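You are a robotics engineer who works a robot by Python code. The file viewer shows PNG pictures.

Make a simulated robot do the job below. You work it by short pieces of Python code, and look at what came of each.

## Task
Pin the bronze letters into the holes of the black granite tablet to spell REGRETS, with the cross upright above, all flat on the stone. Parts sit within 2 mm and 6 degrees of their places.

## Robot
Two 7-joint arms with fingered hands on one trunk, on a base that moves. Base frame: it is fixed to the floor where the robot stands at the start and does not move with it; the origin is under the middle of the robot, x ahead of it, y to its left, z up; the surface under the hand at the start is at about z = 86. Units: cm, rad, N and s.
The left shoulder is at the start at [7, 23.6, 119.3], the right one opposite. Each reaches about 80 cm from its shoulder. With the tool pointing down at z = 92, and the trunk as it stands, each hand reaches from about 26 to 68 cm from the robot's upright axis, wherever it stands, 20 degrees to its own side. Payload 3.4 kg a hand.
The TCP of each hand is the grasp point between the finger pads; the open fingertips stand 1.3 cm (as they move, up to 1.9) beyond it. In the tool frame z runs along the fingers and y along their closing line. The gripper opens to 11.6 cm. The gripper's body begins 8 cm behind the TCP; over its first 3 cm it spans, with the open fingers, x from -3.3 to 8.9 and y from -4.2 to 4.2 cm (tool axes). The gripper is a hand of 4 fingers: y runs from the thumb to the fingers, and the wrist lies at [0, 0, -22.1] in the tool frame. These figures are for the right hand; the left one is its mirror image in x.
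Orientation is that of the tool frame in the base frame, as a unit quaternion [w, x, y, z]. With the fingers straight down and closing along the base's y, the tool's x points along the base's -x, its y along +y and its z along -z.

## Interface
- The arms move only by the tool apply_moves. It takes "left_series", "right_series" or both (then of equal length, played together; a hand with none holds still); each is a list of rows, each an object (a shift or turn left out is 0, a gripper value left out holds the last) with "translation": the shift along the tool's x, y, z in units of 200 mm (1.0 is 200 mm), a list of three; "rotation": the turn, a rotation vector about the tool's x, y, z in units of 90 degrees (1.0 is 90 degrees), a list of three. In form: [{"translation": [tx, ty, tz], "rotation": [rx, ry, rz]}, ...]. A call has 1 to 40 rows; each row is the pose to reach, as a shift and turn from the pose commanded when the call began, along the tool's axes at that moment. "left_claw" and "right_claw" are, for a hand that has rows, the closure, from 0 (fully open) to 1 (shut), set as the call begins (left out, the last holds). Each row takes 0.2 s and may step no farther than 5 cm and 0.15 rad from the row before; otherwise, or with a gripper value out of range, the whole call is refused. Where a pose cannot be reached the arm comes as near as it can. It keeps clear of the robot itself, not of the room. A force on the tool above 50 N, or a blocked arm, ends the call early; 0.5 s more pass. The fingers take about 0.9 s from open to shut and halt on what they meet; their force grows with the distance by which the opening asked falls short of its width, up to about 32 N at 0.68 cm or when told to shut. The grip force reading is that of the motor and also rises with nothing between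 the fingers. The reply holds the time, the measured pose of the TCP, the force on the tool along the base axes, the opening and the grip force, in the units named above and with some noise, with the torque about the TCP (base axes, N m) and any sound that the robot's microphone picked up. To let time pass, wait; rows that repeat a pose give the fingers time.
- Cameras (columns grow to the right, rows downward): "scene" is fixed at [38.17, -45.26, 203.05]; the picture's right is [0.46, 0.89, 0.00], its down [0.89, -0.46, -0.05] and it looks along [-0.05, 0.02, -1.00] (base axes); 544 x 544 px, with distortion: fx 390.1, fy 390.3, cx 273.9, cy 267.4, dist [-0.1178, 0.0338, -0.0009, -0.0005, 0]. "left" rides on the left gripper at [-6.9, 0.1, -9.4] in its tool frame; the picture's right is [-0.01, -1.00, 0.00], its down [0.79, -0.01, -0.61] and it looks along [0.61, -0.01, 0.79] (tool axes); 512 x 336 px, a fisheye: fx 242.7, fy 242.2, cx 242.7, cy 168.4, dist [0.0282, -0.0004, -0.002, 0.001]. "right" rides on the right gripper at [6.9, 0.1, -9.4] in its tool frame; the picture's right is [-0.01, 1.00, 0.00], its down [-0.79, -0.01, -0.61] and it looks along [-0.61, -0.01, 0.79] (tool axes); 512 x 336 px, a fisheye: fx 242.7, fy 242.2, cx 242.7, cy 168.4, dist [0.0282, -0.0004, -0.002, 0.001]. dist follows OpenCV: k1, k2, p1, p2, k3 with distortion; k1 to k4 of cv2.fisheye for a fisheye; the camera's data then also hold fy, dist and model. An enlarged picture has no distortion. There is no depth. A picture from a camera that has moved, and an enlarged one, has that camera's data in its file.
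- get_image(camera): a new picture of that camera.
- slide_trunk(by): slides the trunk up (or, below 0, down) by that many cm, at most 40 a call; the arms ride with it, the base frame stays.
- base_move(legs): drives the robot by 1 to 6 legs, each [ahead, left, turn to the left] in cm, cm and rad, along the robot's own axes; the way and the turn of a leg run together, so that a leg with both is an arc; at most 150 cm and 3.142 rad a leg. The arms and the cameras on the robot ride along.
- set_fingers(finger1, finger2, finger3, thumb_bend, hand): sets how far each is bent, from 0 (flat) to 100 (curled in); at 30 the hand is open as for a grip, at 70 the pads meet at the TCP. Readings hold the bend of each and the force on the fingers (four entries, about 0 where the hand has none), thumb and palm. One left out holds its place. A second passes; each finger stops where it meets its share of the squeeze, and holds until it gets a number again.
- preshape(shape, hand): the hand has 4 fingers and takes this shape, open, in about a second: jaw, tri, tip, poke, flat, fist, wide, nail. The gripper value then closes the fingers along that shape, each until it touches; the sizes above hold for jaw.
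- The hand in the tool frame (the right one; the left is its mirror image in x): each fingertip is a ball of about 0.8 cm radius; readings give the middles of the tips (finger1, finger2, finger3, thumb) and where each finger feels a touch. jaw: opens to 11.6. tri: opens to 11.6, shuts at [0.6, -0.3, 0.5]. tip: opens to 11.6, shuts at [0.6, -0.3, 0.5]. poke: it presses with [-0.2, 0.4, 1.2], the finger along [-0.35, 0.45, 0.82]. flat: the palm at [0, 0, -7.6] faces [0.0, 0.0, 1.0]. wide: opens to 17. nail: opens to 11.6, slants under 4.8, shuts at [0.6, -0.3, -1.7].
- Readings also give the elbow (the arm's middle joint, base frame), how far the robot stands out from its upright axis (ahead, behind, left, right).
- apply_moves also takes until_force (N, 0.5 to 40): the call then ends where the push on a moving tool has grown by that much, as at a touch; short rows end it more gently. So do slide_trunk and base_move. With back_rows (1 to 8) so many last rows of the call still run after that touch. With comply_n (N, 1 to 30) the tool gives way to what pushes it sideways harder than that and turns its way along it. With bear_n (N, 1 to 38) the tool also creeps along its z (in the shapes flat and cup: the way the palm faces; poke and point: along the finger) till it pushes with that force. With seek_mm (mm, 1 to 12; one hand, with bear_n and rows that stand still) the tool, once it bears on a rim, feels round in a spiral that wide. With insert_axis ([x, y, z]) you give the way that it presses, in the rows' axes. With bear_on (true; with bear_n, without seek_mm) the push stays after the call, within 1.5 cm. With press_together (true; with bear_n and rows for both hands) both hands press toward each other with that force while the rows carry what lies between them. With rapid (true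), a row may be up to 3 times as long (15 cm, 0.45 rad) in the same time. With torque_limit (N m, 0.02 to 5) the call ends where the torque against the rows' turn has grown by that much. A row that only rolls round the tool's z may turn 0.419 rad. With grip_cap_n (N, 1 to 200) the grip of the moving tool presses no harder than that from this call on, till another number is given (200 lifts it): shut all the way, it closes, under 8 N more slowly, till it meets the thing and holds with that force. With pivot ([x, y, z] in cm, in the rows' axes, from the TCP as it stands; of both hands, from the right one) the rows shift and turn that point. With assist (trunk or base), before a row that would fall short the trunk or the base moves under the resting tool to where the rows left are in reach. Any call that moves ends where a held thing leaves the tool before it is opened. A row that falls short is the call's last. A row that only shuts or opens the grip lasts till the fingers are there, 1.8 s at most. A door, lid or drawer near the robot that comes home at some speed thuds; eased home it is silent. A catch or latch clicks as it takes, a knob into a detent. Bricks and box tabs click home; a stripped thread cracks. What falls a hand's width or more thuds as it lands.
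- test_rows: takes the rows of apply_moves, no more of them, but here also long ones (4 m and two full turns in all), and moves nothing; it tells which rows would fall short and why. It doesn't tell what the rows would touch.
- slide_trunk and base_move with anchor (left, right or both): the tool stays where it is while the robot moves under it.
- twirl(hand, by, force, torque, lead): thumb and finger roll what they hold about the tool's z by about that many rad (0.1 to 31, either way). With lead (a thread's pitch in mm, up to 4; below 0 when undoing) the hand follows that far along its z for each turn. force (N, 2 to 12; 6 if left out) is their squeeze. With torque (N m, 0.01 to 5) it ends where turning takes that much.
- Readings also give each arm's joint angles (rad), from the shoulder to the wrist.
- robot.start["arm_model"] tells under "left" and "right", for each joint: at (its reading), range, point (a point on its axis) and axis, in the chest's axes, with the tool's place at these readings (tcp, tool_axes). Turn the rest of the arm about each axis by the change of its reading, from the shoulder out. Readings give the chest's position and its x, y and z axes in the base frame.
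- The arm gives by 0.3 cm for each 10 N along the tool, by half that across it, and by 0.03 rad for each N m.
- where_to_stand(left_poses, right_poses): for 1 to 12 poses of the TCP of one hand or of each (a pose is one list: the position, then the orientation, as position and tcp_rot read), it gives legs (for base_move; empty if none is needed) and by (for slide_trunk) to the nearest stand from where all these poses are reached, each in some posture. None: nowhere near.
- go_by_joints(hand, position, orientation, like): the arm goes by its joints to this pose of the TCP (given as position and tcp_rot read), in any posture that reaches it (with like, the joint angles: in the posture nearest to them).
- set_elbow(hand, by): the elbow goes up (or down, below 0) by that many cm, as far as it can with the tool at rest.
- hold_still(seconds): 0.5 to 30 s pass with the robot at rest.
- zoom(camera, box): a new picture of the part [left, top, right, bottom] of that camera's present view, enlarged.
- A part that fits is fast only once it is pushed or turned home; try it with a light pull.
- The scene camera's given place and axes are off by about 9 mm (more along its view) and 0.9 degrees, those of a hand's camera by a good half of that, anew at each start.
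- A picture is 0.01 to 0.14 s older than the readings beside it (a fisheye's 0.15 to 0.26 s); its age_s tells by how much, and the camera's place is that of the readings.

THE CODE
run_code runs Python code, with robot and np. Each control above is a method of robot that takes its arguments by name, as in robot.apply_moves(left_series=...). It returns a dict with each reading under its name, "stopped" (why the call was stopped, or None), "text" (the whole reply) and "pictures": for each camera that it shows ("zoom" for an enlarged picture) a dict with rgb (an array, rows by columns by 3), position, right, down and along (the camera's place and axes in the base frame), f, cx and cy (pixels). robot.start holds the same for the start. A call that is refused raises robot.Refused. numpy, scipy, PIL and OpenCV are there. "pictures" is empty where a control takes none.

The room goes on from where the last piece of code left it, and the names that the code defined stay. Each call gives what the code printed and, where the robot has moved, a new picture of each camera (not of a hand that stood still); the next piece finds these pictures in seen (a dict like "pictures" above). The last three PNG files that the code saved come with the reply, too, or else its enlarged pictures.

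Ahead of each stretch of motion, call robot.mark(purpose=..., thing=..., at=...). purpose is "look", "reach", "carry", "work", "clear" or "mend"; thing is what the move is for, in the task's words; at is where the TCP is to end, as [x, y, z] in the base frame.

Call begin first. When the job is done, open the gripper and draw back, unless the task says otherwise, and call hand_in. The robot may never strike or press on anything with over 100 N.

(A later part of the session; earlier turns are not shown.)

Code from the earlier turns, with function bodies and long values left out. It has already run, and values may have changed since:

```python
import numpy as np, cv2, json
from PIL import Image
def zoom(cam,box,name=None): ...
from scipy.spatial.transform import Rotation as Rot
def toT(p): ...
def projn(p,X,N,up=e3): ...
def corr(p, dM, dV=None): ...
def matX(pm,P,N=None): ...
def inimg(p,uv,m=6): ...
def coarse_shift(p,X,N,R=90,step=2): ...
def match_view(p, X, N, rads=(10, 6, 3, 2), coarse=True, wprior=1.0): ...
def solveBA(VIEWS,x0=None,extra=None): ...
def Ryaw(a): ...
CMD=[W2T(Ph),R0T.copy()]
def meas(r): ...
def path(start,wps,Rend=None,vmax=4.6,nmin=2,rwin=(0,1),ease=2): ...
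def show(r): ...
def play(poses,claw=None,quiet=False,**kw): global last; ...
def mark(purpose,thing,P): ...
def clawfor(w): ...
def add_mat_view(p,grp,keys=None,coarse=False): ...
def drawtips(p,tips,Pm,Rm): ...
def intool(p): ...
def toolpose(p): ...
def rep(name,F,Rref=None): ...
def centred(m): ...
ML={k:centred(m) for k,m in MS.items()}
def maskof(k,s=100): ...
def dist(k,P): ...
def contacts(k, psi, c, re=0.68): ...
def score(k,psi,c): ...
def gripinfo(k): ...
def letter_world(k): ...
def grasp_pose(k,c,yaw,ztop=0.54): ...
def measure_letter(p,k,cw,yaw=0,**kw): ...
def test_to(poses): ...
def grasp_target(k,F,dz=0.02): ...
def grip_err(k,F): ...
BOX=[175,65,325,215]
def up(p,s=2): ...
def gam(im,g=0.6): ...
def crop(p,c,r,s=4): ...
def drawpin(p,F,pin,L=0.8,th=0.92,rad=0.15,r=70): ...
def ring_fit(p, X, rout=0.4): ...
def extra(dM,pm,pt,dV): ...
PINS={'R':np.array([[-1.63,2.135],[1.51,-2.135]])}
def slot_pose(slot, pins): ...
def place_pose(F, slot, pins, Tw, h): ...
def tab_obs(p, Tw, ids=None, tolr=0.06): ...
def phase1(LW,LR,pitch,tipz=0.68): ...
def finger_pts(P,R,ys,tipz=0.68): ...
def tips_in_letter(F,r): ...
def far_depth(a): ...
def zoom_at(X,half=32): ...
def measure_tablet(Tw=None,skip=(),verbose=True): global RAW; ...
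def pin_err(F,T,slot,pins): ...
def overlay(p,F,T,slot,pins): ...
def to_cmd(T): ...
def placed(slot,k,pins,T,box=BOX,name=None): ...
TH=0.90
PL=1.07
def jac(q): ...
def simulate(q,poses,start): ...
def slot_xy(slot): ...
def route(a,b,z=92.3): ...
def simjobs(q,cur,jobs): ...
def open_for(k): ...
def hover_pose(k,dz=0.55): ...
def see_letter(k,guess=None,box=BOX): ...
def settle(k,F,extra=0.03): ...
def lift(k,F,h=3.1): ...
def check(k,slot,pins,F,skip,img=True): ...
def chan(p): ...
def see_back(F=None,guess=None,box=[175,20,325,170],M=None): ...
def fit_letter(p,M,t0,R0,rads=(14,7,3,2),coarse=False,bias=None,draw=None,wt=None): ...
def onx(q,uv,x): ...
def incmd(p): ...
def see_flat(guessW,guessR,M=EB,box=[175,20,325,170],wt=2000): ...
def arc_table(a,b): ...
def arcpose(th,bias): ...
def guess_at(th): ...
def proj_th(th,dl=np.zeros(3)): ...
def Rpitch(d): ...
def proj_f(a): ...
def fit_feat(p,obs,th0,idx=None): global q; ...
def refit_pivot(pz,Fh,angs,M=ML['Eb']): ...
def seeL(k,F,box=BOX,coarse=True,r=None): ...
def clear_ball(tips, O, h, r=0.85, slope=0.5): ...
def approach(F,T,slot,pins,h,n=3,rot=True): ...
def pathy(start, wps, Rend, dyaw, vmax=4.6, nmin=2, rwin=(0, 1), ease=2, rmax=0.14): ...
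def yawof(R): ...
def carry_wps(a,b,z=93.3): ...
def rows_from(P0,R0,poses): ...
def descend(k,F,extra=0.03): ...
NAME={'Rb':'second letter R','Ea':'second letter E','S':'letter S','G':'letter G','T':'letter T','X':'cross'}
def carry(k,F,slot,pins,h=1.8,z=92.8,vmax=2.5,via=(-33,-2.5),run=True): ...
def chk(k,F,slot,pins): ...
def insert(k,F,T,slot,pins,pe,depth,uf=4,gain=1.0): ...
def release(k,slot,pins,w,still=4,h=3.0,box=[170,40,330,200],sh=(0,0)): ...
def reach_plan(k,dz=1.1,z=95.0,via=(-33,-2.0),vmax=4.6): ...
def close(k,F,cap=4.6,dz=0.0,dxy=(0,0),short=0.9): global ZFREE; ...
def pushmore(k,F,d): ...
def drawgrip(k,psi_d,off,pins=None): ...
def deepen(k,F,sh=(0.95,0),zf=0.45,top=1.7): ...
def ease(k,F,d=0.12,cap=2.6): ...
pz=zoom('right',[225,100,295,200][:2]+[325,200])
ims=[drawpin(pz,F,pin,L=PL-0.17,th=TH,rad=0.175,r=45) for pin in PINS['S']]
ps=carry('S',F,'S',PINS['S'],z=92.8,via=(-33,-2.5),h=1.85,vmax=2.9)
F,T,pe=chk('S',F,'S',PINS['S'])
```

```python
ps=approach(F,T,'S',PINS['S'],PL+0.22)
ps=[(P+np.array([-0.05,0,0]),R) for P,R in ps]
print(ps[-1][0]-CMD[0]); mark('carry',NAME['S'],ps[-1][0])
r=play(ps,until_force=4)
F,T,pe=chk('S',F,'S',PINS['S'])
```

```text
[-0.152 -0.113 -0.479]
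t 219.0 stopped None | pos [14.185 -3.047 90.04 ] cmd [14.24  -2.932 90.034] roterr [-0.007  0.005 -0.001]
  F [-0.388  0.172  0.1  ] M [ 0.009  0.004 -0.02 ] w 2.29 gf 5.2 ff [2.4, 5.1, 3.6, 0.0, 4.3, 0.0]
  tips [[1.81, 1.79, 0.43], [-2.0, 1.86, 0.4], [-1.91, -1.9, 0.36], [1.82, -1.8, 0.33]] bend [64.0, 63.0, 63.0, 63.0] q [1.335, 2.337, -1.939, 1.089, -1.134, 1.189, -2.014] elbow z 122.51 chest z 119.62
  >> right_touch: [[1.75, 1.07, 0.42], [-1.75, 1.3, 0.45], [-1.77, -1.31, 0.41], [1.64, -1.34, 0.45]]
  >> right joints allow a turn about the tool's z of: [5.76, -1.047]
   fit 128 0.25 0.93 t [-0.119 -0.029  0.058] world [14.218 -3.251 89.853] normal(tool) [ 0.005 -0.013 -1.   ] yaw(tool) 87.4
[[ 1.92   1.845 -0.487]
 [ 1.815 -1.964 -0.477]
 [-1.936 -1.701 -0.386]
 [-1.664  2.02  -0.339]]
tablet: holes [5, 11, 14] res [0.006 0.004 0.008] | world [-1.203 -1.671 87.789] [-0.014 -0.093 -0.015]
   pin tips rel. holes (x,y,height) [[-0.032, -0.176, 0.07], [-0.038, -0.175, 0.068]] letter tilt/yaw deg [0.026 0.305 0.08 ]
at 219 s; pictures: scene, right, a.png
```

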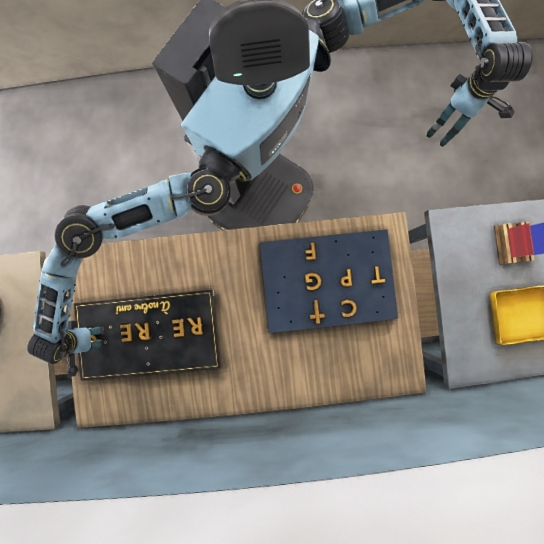

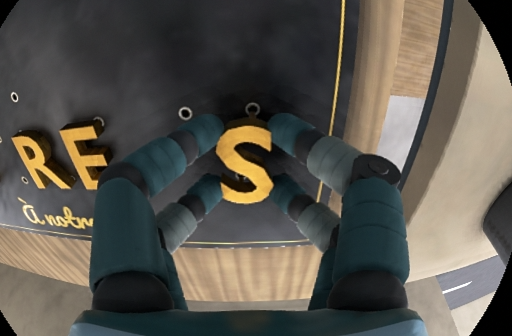

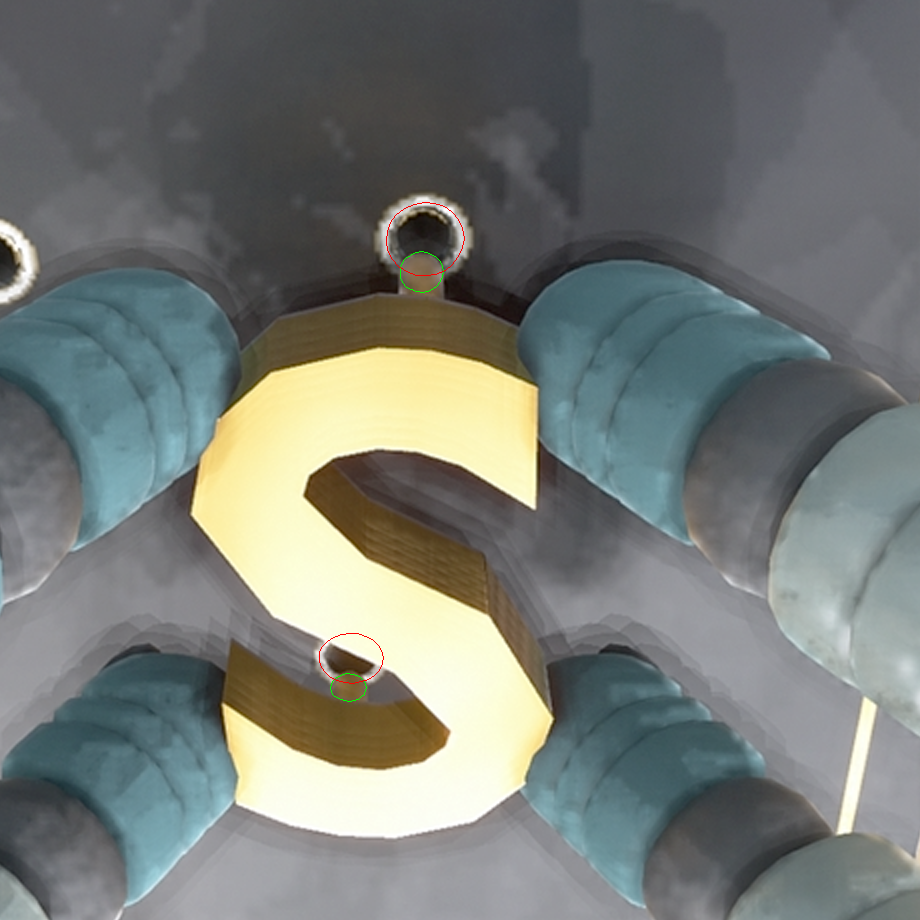

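```python
F,T,pe=insert('S',F,T,'S',PINS['S'],pe,0.52,gain=0.85)
```

```text
t 220.6 stopped None | pos [14.29  -2.931 89.45 ] cmd [14.27  -2.782 89.445] roterr [-0.005  0.005 -0.001]
  F [ 0.259 -0.114 -0.2  ] M [0.028 0.011 0.   ] w 2.34 gf 5.1 ff [2.7, 5.0, 3.5, 0.0, 4.7, 0.0]
  tips [[1.81, 1.79, 0.43], [-2.0, 1.86, 0.4], [-1.91, -1.9, 0.36], [1.82, -1.8, 0.33]] bend [63.0, 62.0, 63.0, 62.0] q [1.351, 2.325, -1.958, 1.072, -1.133, 1.182, -2.019] elbow z 122.18 chest z 119.62
  >> right_touch: [[1.81, 1.24, 0.48], [-1.77, 1.4, 0.39], [-1.79, -1.33, 0.44], [1.57, -1.28, 0.43]]
  >> right joints allow a turn about the tool's z of: [5.76, -1.047]
   fit 81 0.29 0.89 t [-0.11  0.01  0.03] world [14.249 -3.06  89.298] normal(tool) [-0.003  0.001 -1.   ] yaw(tool) 87.6
[[ 1.881  1.841 -0.503]
 [ 1.789 -1.969 -0.463]
 [-1.964 -1.719 -0.427]
 [-1.706  2.004 -0.407]]
tablet: holes [5, 11, 14] res [0.004 0.003 0.006] | world [-1.269 -1.655 87.778] [-0.004 -0.08  -0.022]
   pin tips rel. holes (x,y,height) [[0.028, 0.019, -0.483], [0.039, 0.017, -0.461]] letter tilt/yaw deg [ 0.503  1.101 -0.145]
at 221 s; pictures: scene, right, a.png
```

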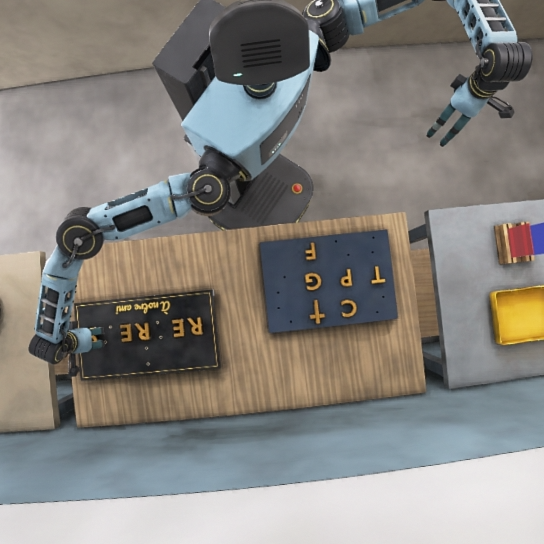

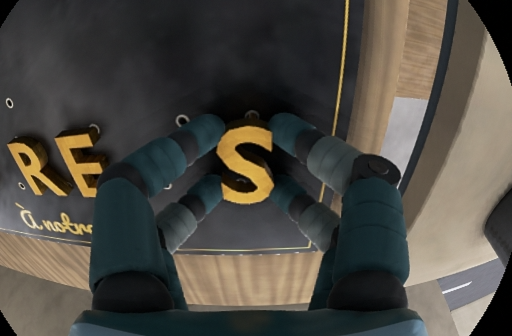

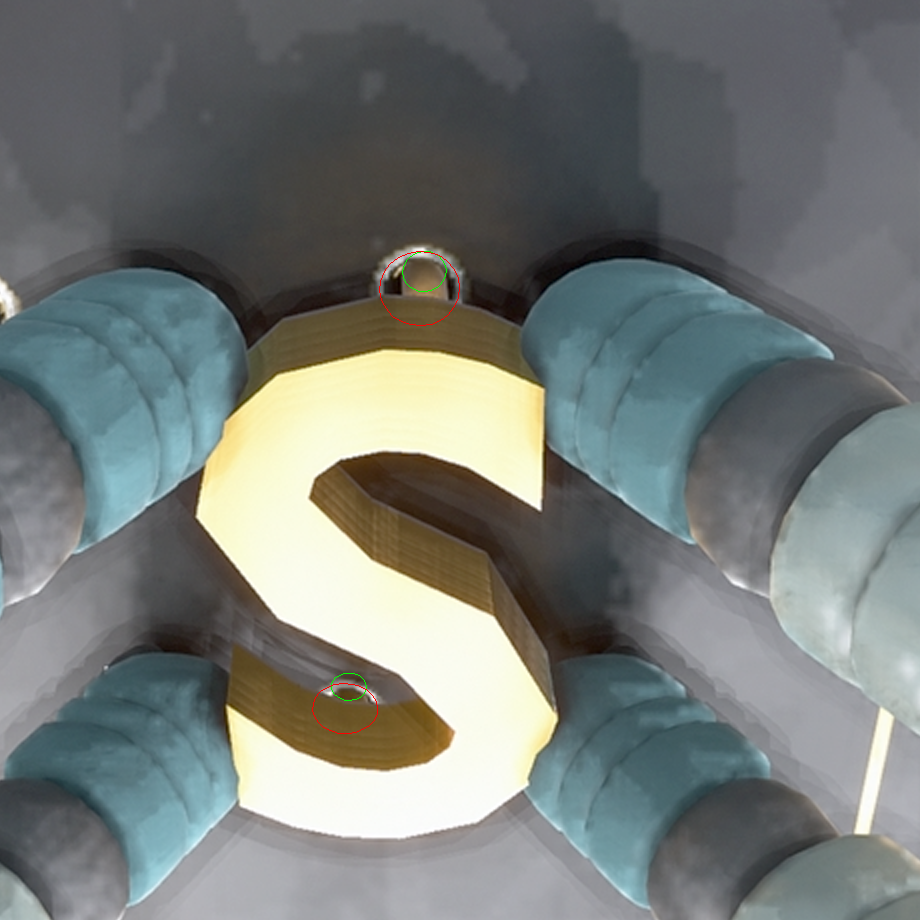

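```python
T,pe=release('S','S',PINS['S'],4.7,still=3)
```

```text
t 223.6 stopped None | pos [14.324 -3.047 92.65 ] cmd [14.27  -2.782 92.445] roterr [-0.007  0.005 -0.001]
  F [-0.063 -0.668  0.   ] M [ 0.001 -0.032  0.   ] w 4.72 gf 0.1 ff [0.0, 0.0, 0.1, 0.0, 0.0, 0.1]
  tips [[1.88, 3.09, 0.52], [-1.95, 3.17, 0.43], [-1.88, -3.15, 0.39], [1.76, -3.1, 0.4]] bend [54.0, 54.0, 54.0, 53.0] q [1.278, 2.356, -1.869, 1.101, -1.117, 1.234, -2.014] elbow z 123.96 chest z 119.62
  >> right joints allow a turn about the tool's z of: [5.76, -1.047]
tablet: holes [4, 5, 11, 14] res [0.005 0.009 0.004 0.005] | world [-1.204 -1.606 87.814] [-0.001 -0.094 -0.04 ]
   pin tips rel. holes (x,y,height) [[0.024, 0.01, -1.027], [0.029, 0.009, -1.035]] letter tilt/yaw deg [-0.029  0.382 -0.059]
   gap under letter at pins [0.043 0.035] fit 180 0.15 1.0
at 224 s; pictures: scene, right, a.png
```

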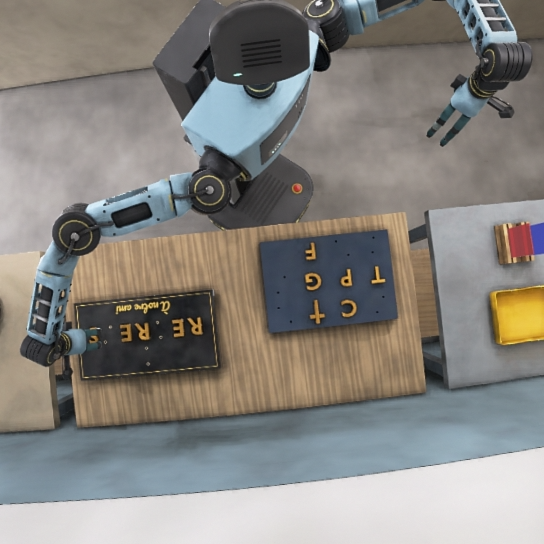

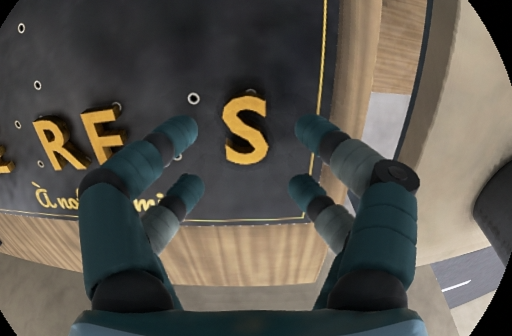

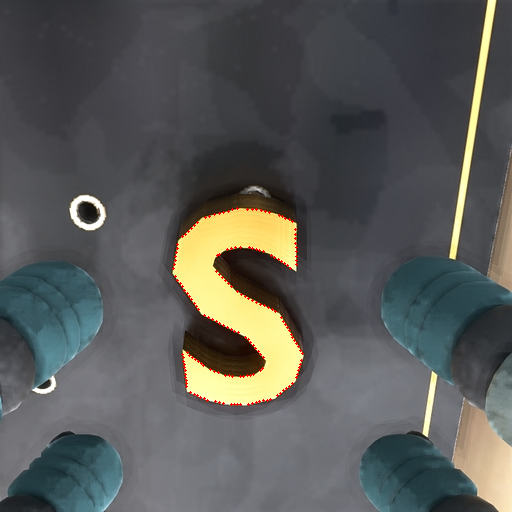

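```python
DONE=[0,1,2,3,6,7,8,9,12,13]
_gripinfo=gripinfo if '_gripinfo' not in globals() else _gripinfo
GI={}
def gripinfo(k): return GI[k] if k in GI else _gripinfo(k)
PT=ML['T']['P']; NT=ML['T']['N']
print('stem',PT[(np.abs(NT[:,0])>.9)&(PT[:,1]<1.3)&(PT[:,0]>0),0].mean(),PT[(np.abs(NT[:,0])>.9)&(PT[:,1]<1.3)&(PT[:,0]<0),0].mean(),'bar under',PT[(NT[:,1]<-.9)&(PT[:,1]>0),1].mean())
GI['T']=(np.pi/2,np.array([0,-1.2]),np.full(4,1.07),np.zeros(4))
PINS['T']=np.array([[-0.235,-2.14],[1.753,2.149]])
ps,Q=reach_plan('T',via=(-33,-3),dz=1.15)
u=np.array([0.42,0.908,0]); st=ps[-1]
piv=letter_world('T')+[0.76,0,-1.97]
Rr=Rot.from_rotvec(u*np.radians(12)).as_matrix()
print(simulate(Q[-1,:7],[(piv+Rr@(st[0]-piv),Rr@st[1])],st))
```

```text
stem 0.4399763374842646 -0.43414965326086596 bar under 1.5526124762256732
24 [-70.291 -13.524  90.476] 1.7799999999999998
every row is in reach
margin [1.729 0.036 0.731 0.235 0.782 0.139 1.048] end [  1.066   0.41   -1.052   1.424  -2.081   1.772   0.149 108.04 ]
[[  0.969   0.558  -1.043   1.711  -2.19    1.634   0.252 106.729]]
at 224 s; pictures: scene
```

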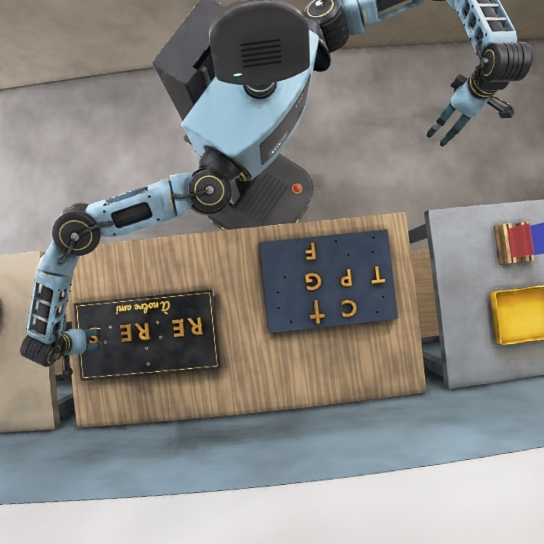

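```python
GI['T']=(np.pi/2,np.array([0,-1.27]),np.full(4,1.07),np.zeros(4))
ps,Q=reach_plan('T',via=(-33,-3),dz=1.3)
mark('reach',NAME['T'],ps[-1][0])
r=play(ps,claw=clawfor(open_for('T')))
BT=[165,50,335,220]
F=see_letter('T',box=BT); Image.fromarray(F['im']).save('a.png'); print(tips_in_letter(F,r))
```

```text
24 [-70.291 -13.594  90.626] 1.7799999999999998
every row is in reach
margin [1.729 0.036 0.731 0.235 0.783 0.138 1.047] end [  1.067   0.41   -1.051   1.427  -2.079   1.775   0.152 108.083]
t 229.3 stopped None | pos [-70.356 -13.451  90.5  ] cmd [-70.291 -13.594  90.626] roterr [0.002 0.    0.   ]
  F [ 0.632  0.03  -0.4  ] M [-0.037  0.039  0.   ] w 1.83 gf 0.0 ff [0.1, 0.1, 0.0, 0.0, 0.0, 0.0]
  tips [[1.91, 1.57, 0.44], [-1.92, 1.57, 0.39], [-1.94, -1.68, 0.42], [1.77, -1.72, 0.37]] bend [64.0, 64.0, 64.0, 64.0] q [1.121, 0.452, -1.141, 1.447, -2.004, 1.721, 0.185] elbow z 109.25 chest z 119.49
  >> right joints allow a turn about the tool's z of: [2.967, -3.142]
   fit n 165 rms 0.27 good 1.00   grip error (tool frame) [0.103 0.106 1.201] rot [0.173 0.116 0.048]
[[ 1.479  0.541  1.213]
 [ 1.482 -3.289  1.271]
 [-1.768 -3.312  1.231]
 [-1.811  0.398  1.274]]
at 229 s; pictures: scene, right, a.png
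```

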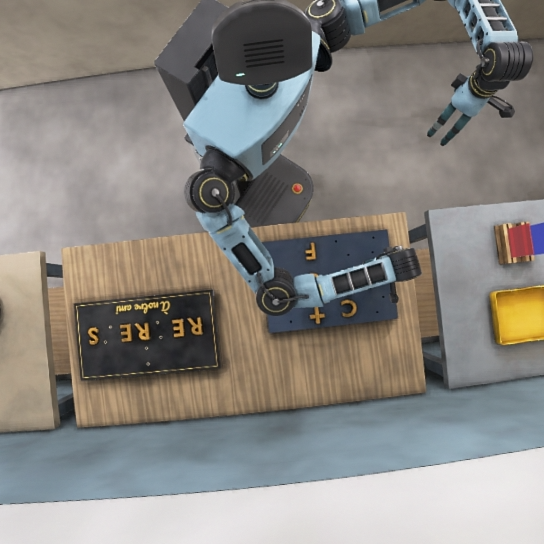

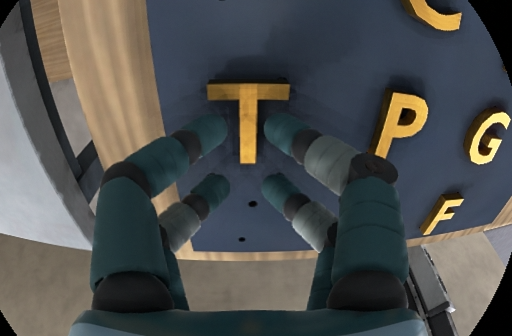

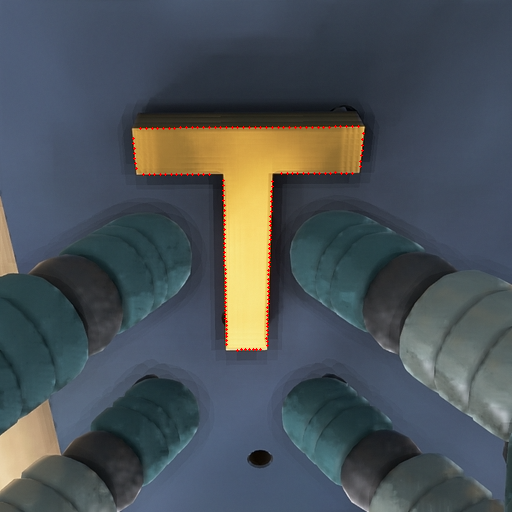

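```python
BOX0=list(BOX)
F['e'][:2]*=0.8
def descend(k,F,extra=0.03,box=BOX):
    Rc=CMD[1].copy(); e=F['e'].copy(); e[2]+=extra; c0=CMD[0].copy(); d=Rc@e; tg=c0+d
    ps=[(c0+d*[0.8,0.8,0.35],Rc),(c0+d*[1,1,0.72],Rc),(tg+[0,0,0.07],Rc),(tg,Rc),(tg,Rc),(tg,Rc)]
    mark('reach',NAME[k],tg)
    r=play(ps); G_=dict(F); G_['t']=F['t']-e; F=see_letter(k,G_,box=box); print(tips_in_letter(F,r)); Image.fromarray(F['im']).save('a.png'); return F
F=descend('T',F,extra=0.0,box=BT)
```

```text
t 230.5 stopped None | pos [-70.287 -13.435  89.41 ] cmd [-70.206 -13.512  89.425] roterr [0.002 0.    0.   ]
  F [ 0.442 -1.974  2.2  ] M [ 0.026 -0.011  0.03 ] w 1.87 gf 0.0 ff [0.9, 0.0, 0.0, 0.0, 1.7, 0.0]
  tips [[1.9, 1.77, 0.42], [-1.92, 1.57, 0.39], [-1.94, -1.68, 0.42], [1.77, -1.74, 0.48]] bend [63.0, 64.0, 64.0, 63.0] q [1.107, 0.452, -1.152, 1.436, -2.014, 1.696, 0.176] elbow z 108.93 chest z 119.39
  >> right_touch: [[2.32, 1.44, 0.5], -, -, [2.53, -1.37, 0.73]]
  >> right joints allow a turn about the tool's z of: [3.142, -3.142]
   fit n 165 rms 0.26 good 1.00   grip error (tool frame) [ 0.09  -0.038  0.085] rot [0.149 0.067 0.229]
[[ 1.82   0.547  0.119]
 [ 1.635 -3.273  0.153]
 [-1.615 -3.307  0.114]
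 [-1.689  0.403  0.05 ]]
at 231 s; pictures: scene, right, a.png
```

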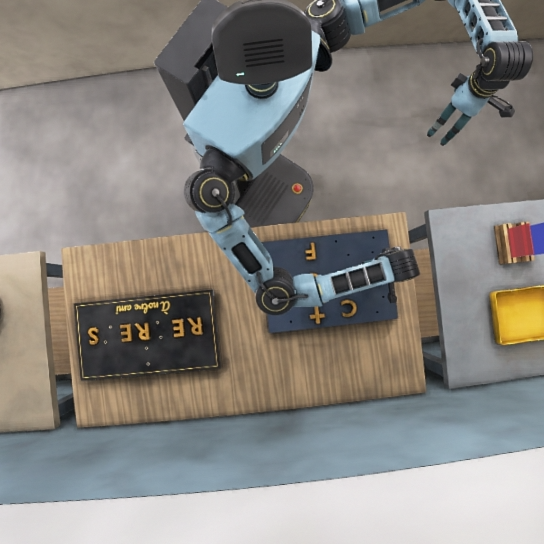

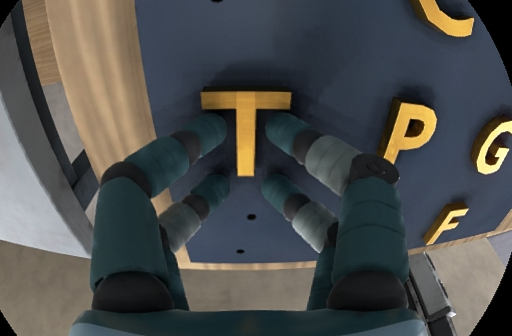

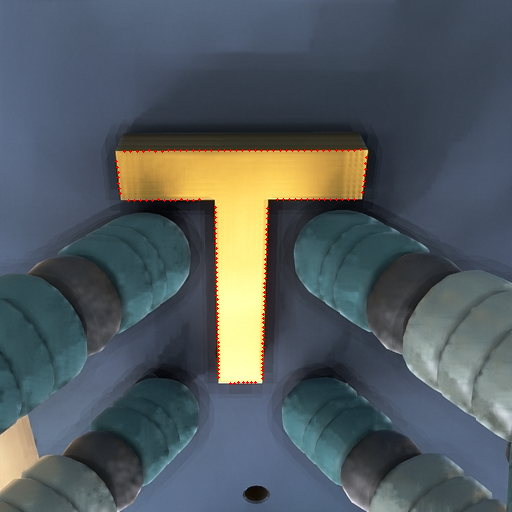

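```python
mark('reach',NAME['T'],CMD[0]+[0,1.45,0])
r=robot.set_fingers(finger1=53.5,thumb_bend=53.5,hand='right'); last=r; show(r)
F=seeL('T',F,box=BT)
```

```text
t 231.9 stopped None | pos [-70.238 -13.341  89.32 ] cmd [-70.206 -13.512  89.425] roterr [0.002 0.    0.   ]
  F [0.15  0.165 1.2  ] M [-0.001  0.032 -0.01 ] w 4.1 gf 0.1 ff [0.2, 0.0, 0.4, 0.0, 0.3, 0.0]
  tips [[1.96, 2.42, 0.34], [-1.92, 1.57, 0.39], [-1.94, -1.68, 0.42], [1.9, -3.15, 0.51]] bend [59.0, 64.0, 64.0, 54.0] q [1.105, 0.454, -1.152, 1.436, -2.014, 1.696, 0.176] elbow z 108.93 chest z 119.55
  >> right_touch: [-, -, [-1.79, -1.76, 1.35], -]
   fit 165 0.27 1.0 t [ 1.24  -0.062  0.592] world [-70.296 -12.148  88.646] normal(tool) [-0.001  0.002 -1.   ] yaw(tool) 90.0
[[ 2.502  0.721  0.155]
 [ 1.654 -3.159  0.108]
 [-1.596 -3.181  0.072]
 [-3.068  0.658 -0.024]]
at 232 s; pictures: scene, right, a.png
```

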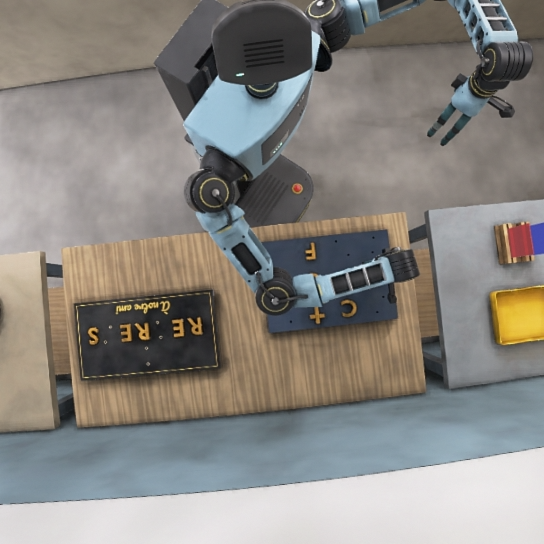

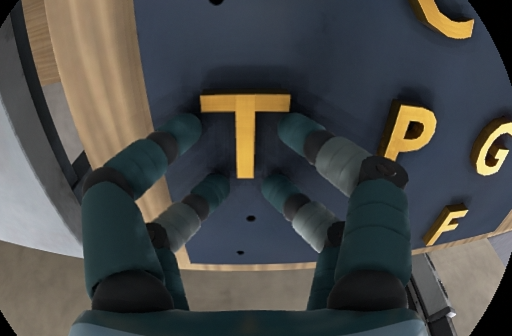

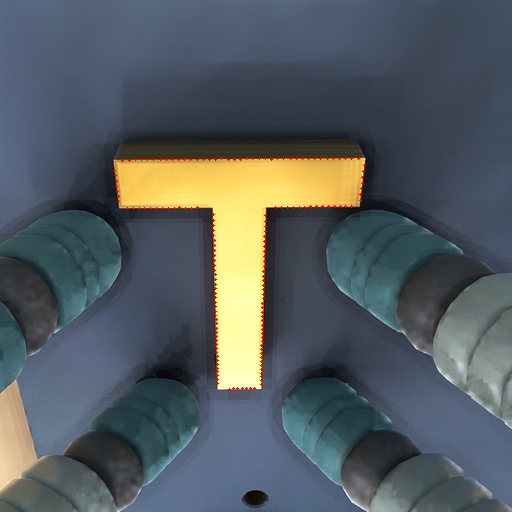

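```python
c0,R_=CMD[0].copy(),CMD[1].copy()
r=play([(c0+[0,0,0.25],R_),(c0+[0,0,0.42],R_)],grip_cap_n=8.5,quiet=True)
r=robot.set_fingers(finger1=54,hand='right'); last=r; print(r['right_fingertips'],r['right_finger forces'])
F=seeL('T',F,box=BT)
```

```text
[[1.91, 3.19, 0.37], [-1.92, 1.57, 0.39], [-1.94, -1.68, 0.42], [1.74, -3.35, 0.53]] [0.1, 0.0, 0.0, 0.1, 0.0, 0.2]
   fit 165 0.27 1.0 t [ 1.299 -0.086  0.973] world [-70.21  -12.153  88.687] normal(tool) [-0.002  0.003 -1.   ] yaw(tool) 90.0
[[ 3.294  0.615  0.511]
 [ 1.678 -3.217  0.493]
 [-1.572 -3.24   0.454]
 [-3.245  0.439  0.333]]
at 234 s; pictures: scene, right, a.png
```

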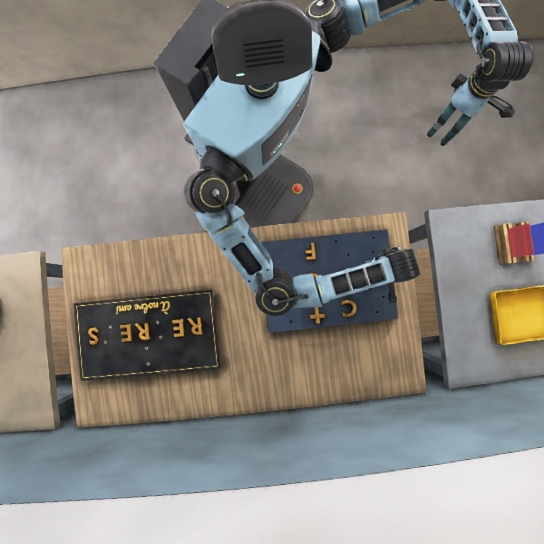

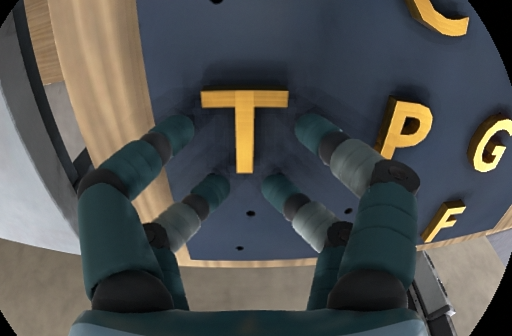

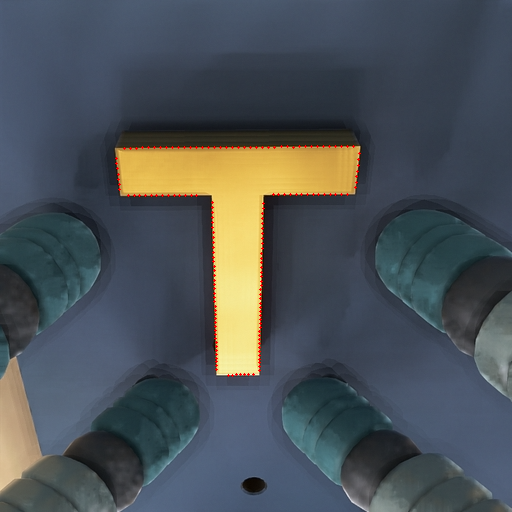

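```python
c0,R_=CMD[0].copy(),CMD[1].copy(); d=np.array([-0.04,1.41,89.45-c0[2]])
ps=[(c0+d*a,R_) for a in ([.3,.3,0],[.75,.75,.1],[1,1,.6],[1,1,1],[1,1,1],[1,1,1])]
mark('reach',NAME['T'],ps[-1][0]); r=play(ps)
F['t']=F['t']-R_.T@d; F=seeL('T',F,box=BT)
```

```text
t 234.9 stopped None | pos [-70.27  -11.928  89.41 ] cmd [-70.246 -12.102  89.45 ] roterr [0.002 0.    0.   ]
  F [-0.18   0.466 -0.2  ] M [-0.033  0.03  -0.03 ] w 4.93 gf 0.5 ff [0.1, 0.2, 0.6, 0.0, 0.0, 0.0]
  tips [[1.91, 3.19, 0.37], [-1.92, 1.57, 0.39], [-1.94, -1.68, 0.42], [1.74, -3.35, 0.53]] bend [54.0, 64.0, 64.0, 53.0] q [1.115, 0.463, -1.148, 1.4, -2.009, 1.688, 0.134] elbow z 109.35 chest z 119.55
  >> right_touch: [-, -, [-1.74, -1.83, 1.37], -]
  >> right joints allow a turn about the tool's z of: [3.142, -3.142]
   fit 147 0.14 1.0 t [-0.231 -0.067  0.719] world [-70.287 -12.137  88.63 ] normal(tool) [-0.04  -0.003 -0.999] yaw(tool) 89.9
[[ 3.282  2.142  0.151]
 [ 1.654 -1.682  0.291]
 [-1.596 -1.696  0.273]
 [-3.259  1.98   0.021]]
at 235 s; pictures: scene, right, a.png
```

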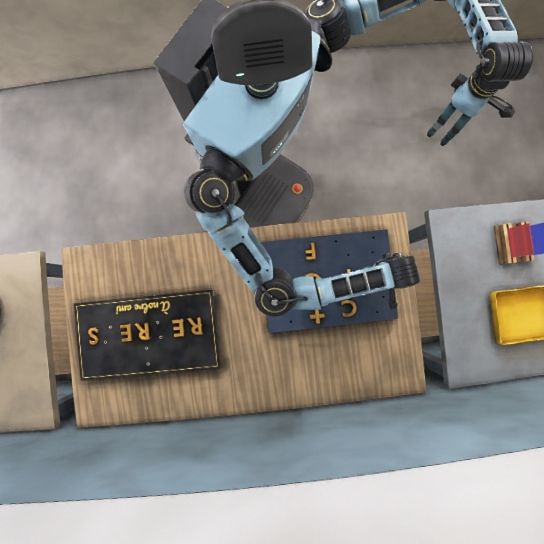

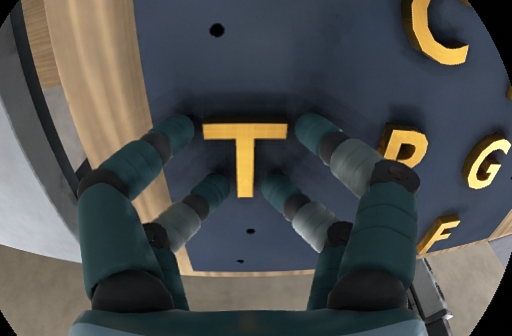

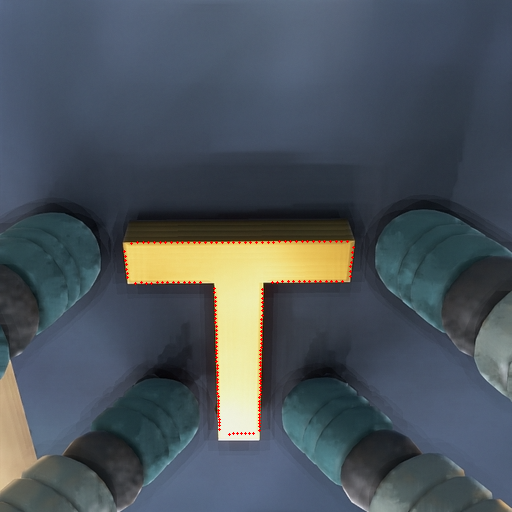

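```python
p=zoom('right',BT); Pt,Rt=toolpose(p)
F=fit_letter(p,ML['T'],np.array([-0.2,-0.06,0.6]),Rt.T@Ryaw(0),coarse=True,draw=True,wt=1500); print(F['n'],F['rms'],F['good'],F['t'],F['b']); print(tips_in_letter(F,r))
r=robot.set_fingers(finger1=66,finger2=76,finger3=76,thumb_bend=66,hand='right'); last=r; show(r)
p=zoom('right',BT)
F=fit_letter(p,ML['T'],F['t'],F['R'],coarse=True,draw=True,wt=1500); print(F['n'],F['rms'],F['good'],F['t']); print(tips_in_letter(F,r)); Image.fromarray(F['im']).save('a.png')
```

```text
144 0.2505296320701221 1.0 [-0.209 -0.068  0.595] 0.006161880672732936
[[ 3.281  2.115  0.123]
 [ 1.656 -1.713  0.103]
 [-1.594 -1.729  0.076]
 [-3.26   1.953 -0.03 ]]
t 236.1 stopped None | pos [-70.357 -12.09   89.52 ] cmd [-70.246 -12.102  89.45 ] roterr [-0.001  0.004 -0.002]
  F [-0.848  0.53   5.7  ] M [-0.057  0.064  0.02 ] w 3.72 gf 7.0 ff [2.9, 3.1, 2.8, 0.0, 5.5, 0.1]
  tips [[1.89, 2.68, 0.63], [-1.9, 0.84, 0.17], [-1.85, -0.86, 0.21], [1.88, -2.53, 0.79]] bend [57.0, 71.0, 70.0, 61.0] q [1.117, 0.463, -1.147, 1.401, -2.009, 1.688, 0.134] elbow z 109.36 chest z 119.43
  >> right_touch: [[1.92, 2.09, 0.74], [-1.82, 0.4, 0.71], [-1.86, -0.46, 0.75], [1.7, -2.27, 0.99]]
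143 0.11173791584812563 0.972027972027972 [-0.707  0.028  1.861]
[[ 2.576  2.692  1.13 ]
 [ 0.876 -1.162  1.589]
 [-0.825 -1.174  1.551]
 [-2.63   2.493  0.975]]
at 236 s; pictures: scene, right, a.png
```

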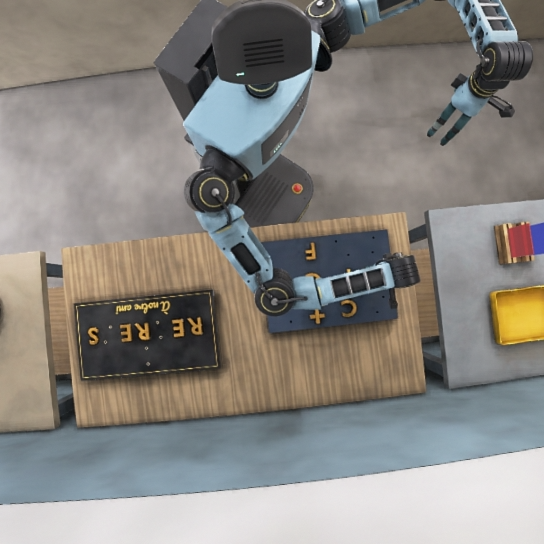

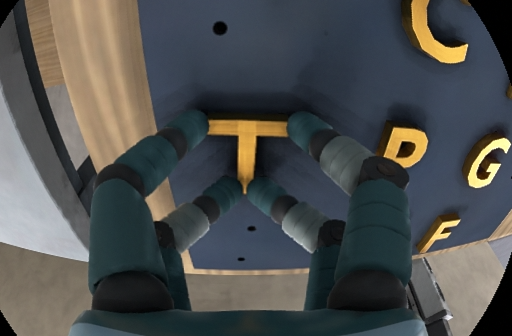

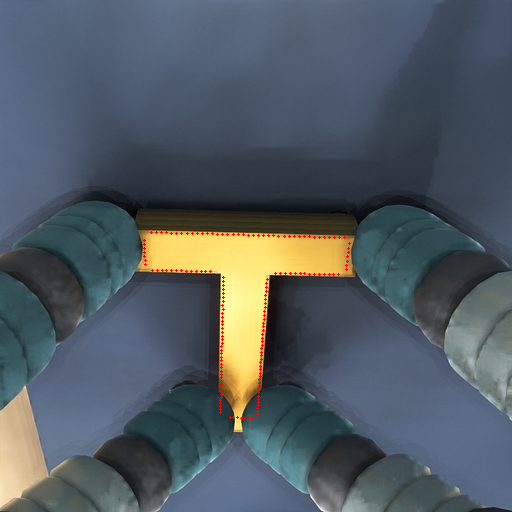

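```python
r=robot.set_fingers(finger2=66,finger3=66,hand='right'); last=r; print(r['right_fingertips'],r['right_finger forces'],r.get('right_touch'))
def seeT(F,r,wt=3000,R0=None,box=BT,k='T',rads=(10,5,3,2),coarse=True):
    p=zoom('right',box); Pt,Rt=toolpose(p)
    Fn=fit_letter(p,ML[k],F['t'],F['R'] if R0 is None else Rt.T@R0,coarse=coarse,draw=True,wt=wt,bias=0.0,rads=rads)
    print('   fit',Fn['n'],round(Fn['rms'],2),round(Fn['good'],2),'t',Fn['t'],'world',Pt+Rt@Fn['t'],'normal(world)',Rt@Fn['R'][:,2]); print(tips_in_letter(Fn,r)); Image.fromarray(Fn['im']).save('a.png'); return Fn
F=seeT(dict(t=np.array([-0.15,0.03,0.7]),R=None),r,R0=Ryaw(0))
```

```text
[[1.89, 2.68, 0.63], [-1.86, 1.27, 0.11], [-1.93, -1.36, 0.13], [1.88, -2.53, 0.79]] [3.9, 0.0, 0.0, 0.0, 6.7, 0.1] [[1.93, 2.27, 0.89], None, None, [1.68, -2.42, 1.08]]
   fit 145 0.32 0.94 t [-0.121 -0.004  0.703] world [-70.434 -12.023  88.804] normal(world) [-0. -0.  1.]
[[ 2.639  2.095 -0.033]
 [ 1.351 -1.699  0.48 ]
 [-1.275 -1.852  0.473]
 [-2.568  1.921 -0.167]]
at 237 s; pictures: scene, a.png
```

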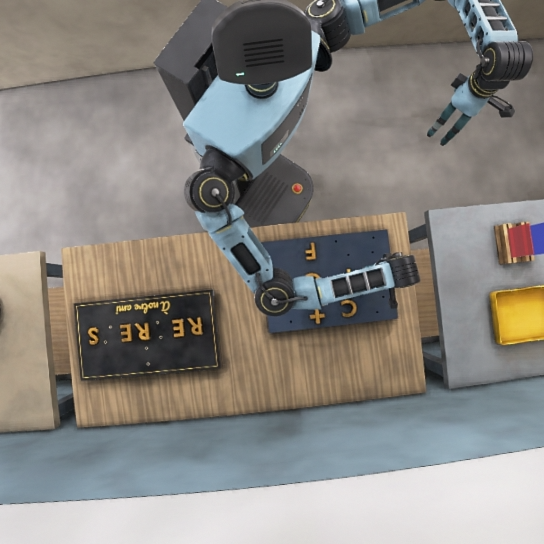

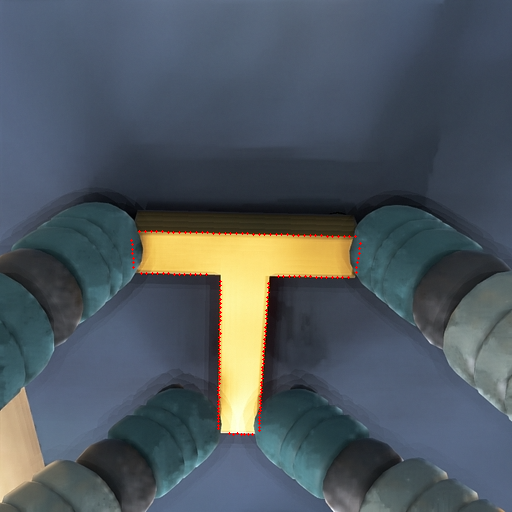

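```python
def about(pose,piv,rv):
    Rr=Rot.from_rotvec(rv).as_matrix(); return (piv+Rr@(pose[0]-piv),Rr@pose[1])
st=(CMD[0].copy(),CMD[1].copy()); piv=st[0]+st[1]@np.array([1.89,0,0.7])
ps=[about(st,piv,[np.radians(a),0,0]) for a in (2,4.8,6,6,6)]
test_to(ps); mark('reach',NAME['T'],ps[-1][0]); r=play(ps)
F['t']=CMD[1].T@(st[0]+st[1]@F['t']-CMD[0]); F=seeT(F,r,R0=Ryaw(0))
```

```text
every row is in reach
t 238.1 stopped None | pos [-70.253 -12.082  89.46 ] cmd [-70.246 -12.165  89.249] roterr [0.001 0.001 0.002]
  F [-0.542 -1.925  3.3  ] M [0.049 0.094 0.01 ] w 3.77 gf 5.2 ff [3.2, 0.0, 0.0, 0.0, 6.6, 0.0]
  tips [[1.89, 2.68, 0.63], [-1.86, 1.27, 0.11], [-1.92, -1.43, 0.2], [1.87, -2.56, 0.66]] bend [57.0, 67.0, 66.0, 61.0] q [1.126, 0.459, -1.196, 1.459, -2.089, 1.696, 0.197] elbow z 109.16 chest z 119.42
  >> right_touch: [[1.79, 2.23, 0.8], -, -, [1.74, -2.4, 1.2]]
  >> right joints allow a turn about the tool's z of: [3.142, -3.316]
   fit 151 0.32 0.99 t [-0.119 -0.009  0.536] world [-70.262 -12.194  88.775] normal(world) [ 0. -0.  1.]
[[ 2.652  2.093  0.011]
 [ 1.348 -1.729  0.138]
 [-1.35  -1.854  0.05 ]
 [-2.586  1.93  -0.007]]
at 238 s; pictures: scene, right, a.png
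```

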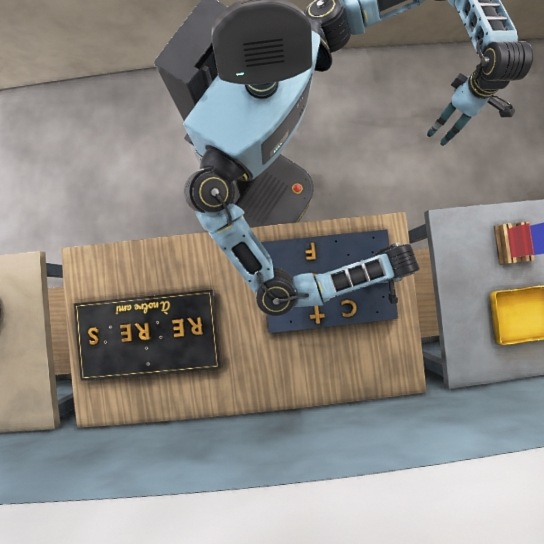

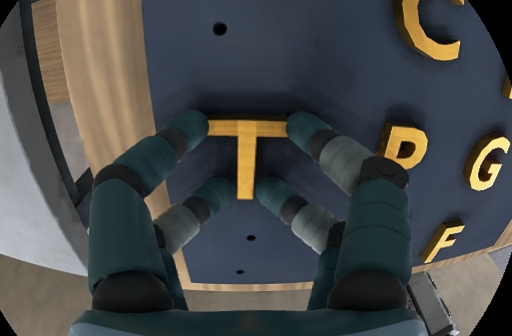

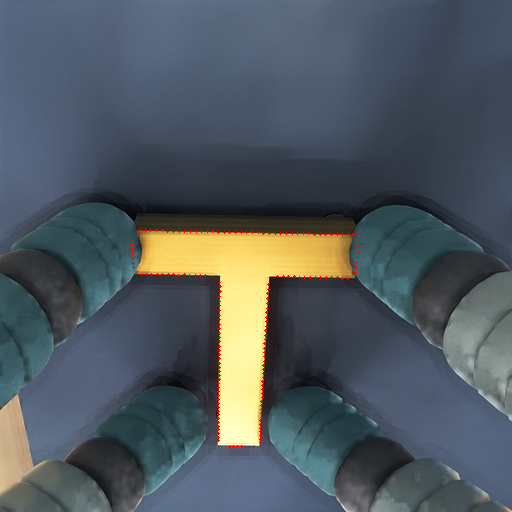

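```python
r=robot.set_fingers(finger2=76,finger3=76,hand='right'); last=r; show(r)
F=seeT(F,r,R0=Ryaw(0),coarse=False,rads=(6,3,2))
```

```text
t 239.2 stopped None | pos [-70.253 -12.082  89.46 ] cmd [-70.246 -12.165  89.249] roterr [0.001 0.001 0.002]
  F [ 0.21  -1.098  3.4  ] M [-0.006  0.126  0.07 ] w 3.77 gf 6.8 ff [3.1, 2.2, 2.2, 0.1, 6.4, 0.1]
  tips [[1.89, 2.68, 0.63], [-1.98, 1.0, 0.27], [-1.93, -1.12, 0.21], [1.87, -2.56, 0.66]] bend [57.0, 69.0, 69.0, 61.0] q [1.126, 0.459, -1.196, 1.459, -2.089, 1.696, 0.197] elbow z 109.16 chest z 119.42
  >> right_touch: [[1.83, 2.1, 0.73], [-1.85, 0.45, 0.38], [-1.83, -0.44, 0.34], [1.74, -2.41, 1.2]]
   fit 138 0.36 0.93 t [-0.135 -0.011  0.566] world [-70.265 -12.204  88.747] normal(world) [ 0. -0.  1.]
[[ 2.652  2.107  0.041]
 [ 1.083 -1.826 -0.   ]
 [-1.038 -1.842  0.07 ]
 [-2.585  1.942  0.023]]
at 239 s; pictures: scene, a.png
```

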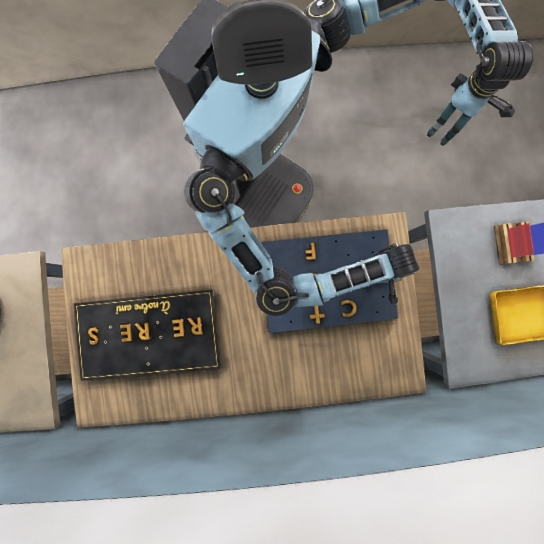

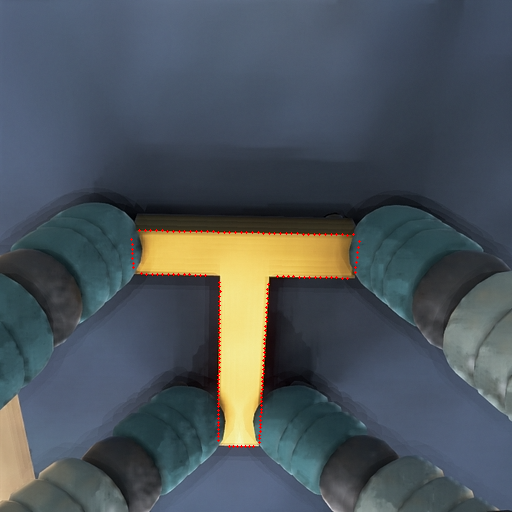

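```python
st=(CMD[0].copy(),CMD[1].copy()); piv=st[0]+st[1]@(F['t']+F['R']@np.r_[PINS['T'].mean(0),-1.97])
uT=np.r_[PINS['T'][1]-PINS['T'][0],0]; uT/=np.linalg.norm(uT); nT=Rot.from_rotvec(uT*np.radians(12)).apply([0,0,1])
prof=[(0,0.45,0,0),(0,1.15,1,0),(0.03,1.75,4,0),(0.45,1.75,8.5,0),(0.97,1.6,12,0),(1,1.2,12,0),(1,1.2,12,0.35),(1,1.2,12,0.62),(1,1.2,12,0.78),(1,1.2,12,0.78),(1,1.2,12,0.78)]
ps=[]
for a,z,ph,pu in prof:
    P,R_=about(st,piv,uT*np.radians(ph)); ps.append((P+[0.95*a,0,z]-nT*pu,R_))
test_to(ps); mark('carry',NAME['T'],ps[-1][0]); r=play(ps)
F0=F; G_=dict(t=F['t']+F['R'][:,2]*0.35,R=F['R'])
F=seeT(G_,r,wt=20)
```

```text
every row is in reach
t 241.5 stopped None | pos [-69.041 -12.278  89.9  ] cmd [-68.949 -12.326  89.78 ] roterr [-0.003 -0.002 -0.001]
  F [-0.764  1.42   7.1  ] M [ 0.04  -0.049  0.01 ] w 3.75 gf 7.8 ff [4.0, 3.0, 3.0, 0.1, 5.4, 0.0]
  tips [[1.91, 2.69, 0.77], [-1.86, 1.13, 0.23], [-1.93, -1.12, 0.21], [1.97, -2.46, 0.71]] bend [56.0, 69.0, 69.0, 61.0] q [1.052, 0.625, -1.19, 1.756, -2.213, 1.578, 0.33] elbow z 108.75 chest z 119.43
  >> right_touch: [[1.93, 2.15, 0.69], [-1.77, 0.47, 0.38], [-1.85, -0.48, 0.04], [1.9, -1.93, 0.56]]
  >> right joints allow a turn about the tool's z of: [3.142, -3.491]
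   fit 157 0.27 0.95 t [ 0.058 -0.024  0.011] world [-68.92  -12.214  89.867] normal(world) [ 0.066 -0.049  0.997]
[[ 2.562  2.056 -0.92 ]
 [ 1.164 -1.81  -0.727]
 [-1.063 -1.969 -0.441]
 [-2.539  1.908 -0.219]]
at 242 s; pictures: scene, right, a.png
```

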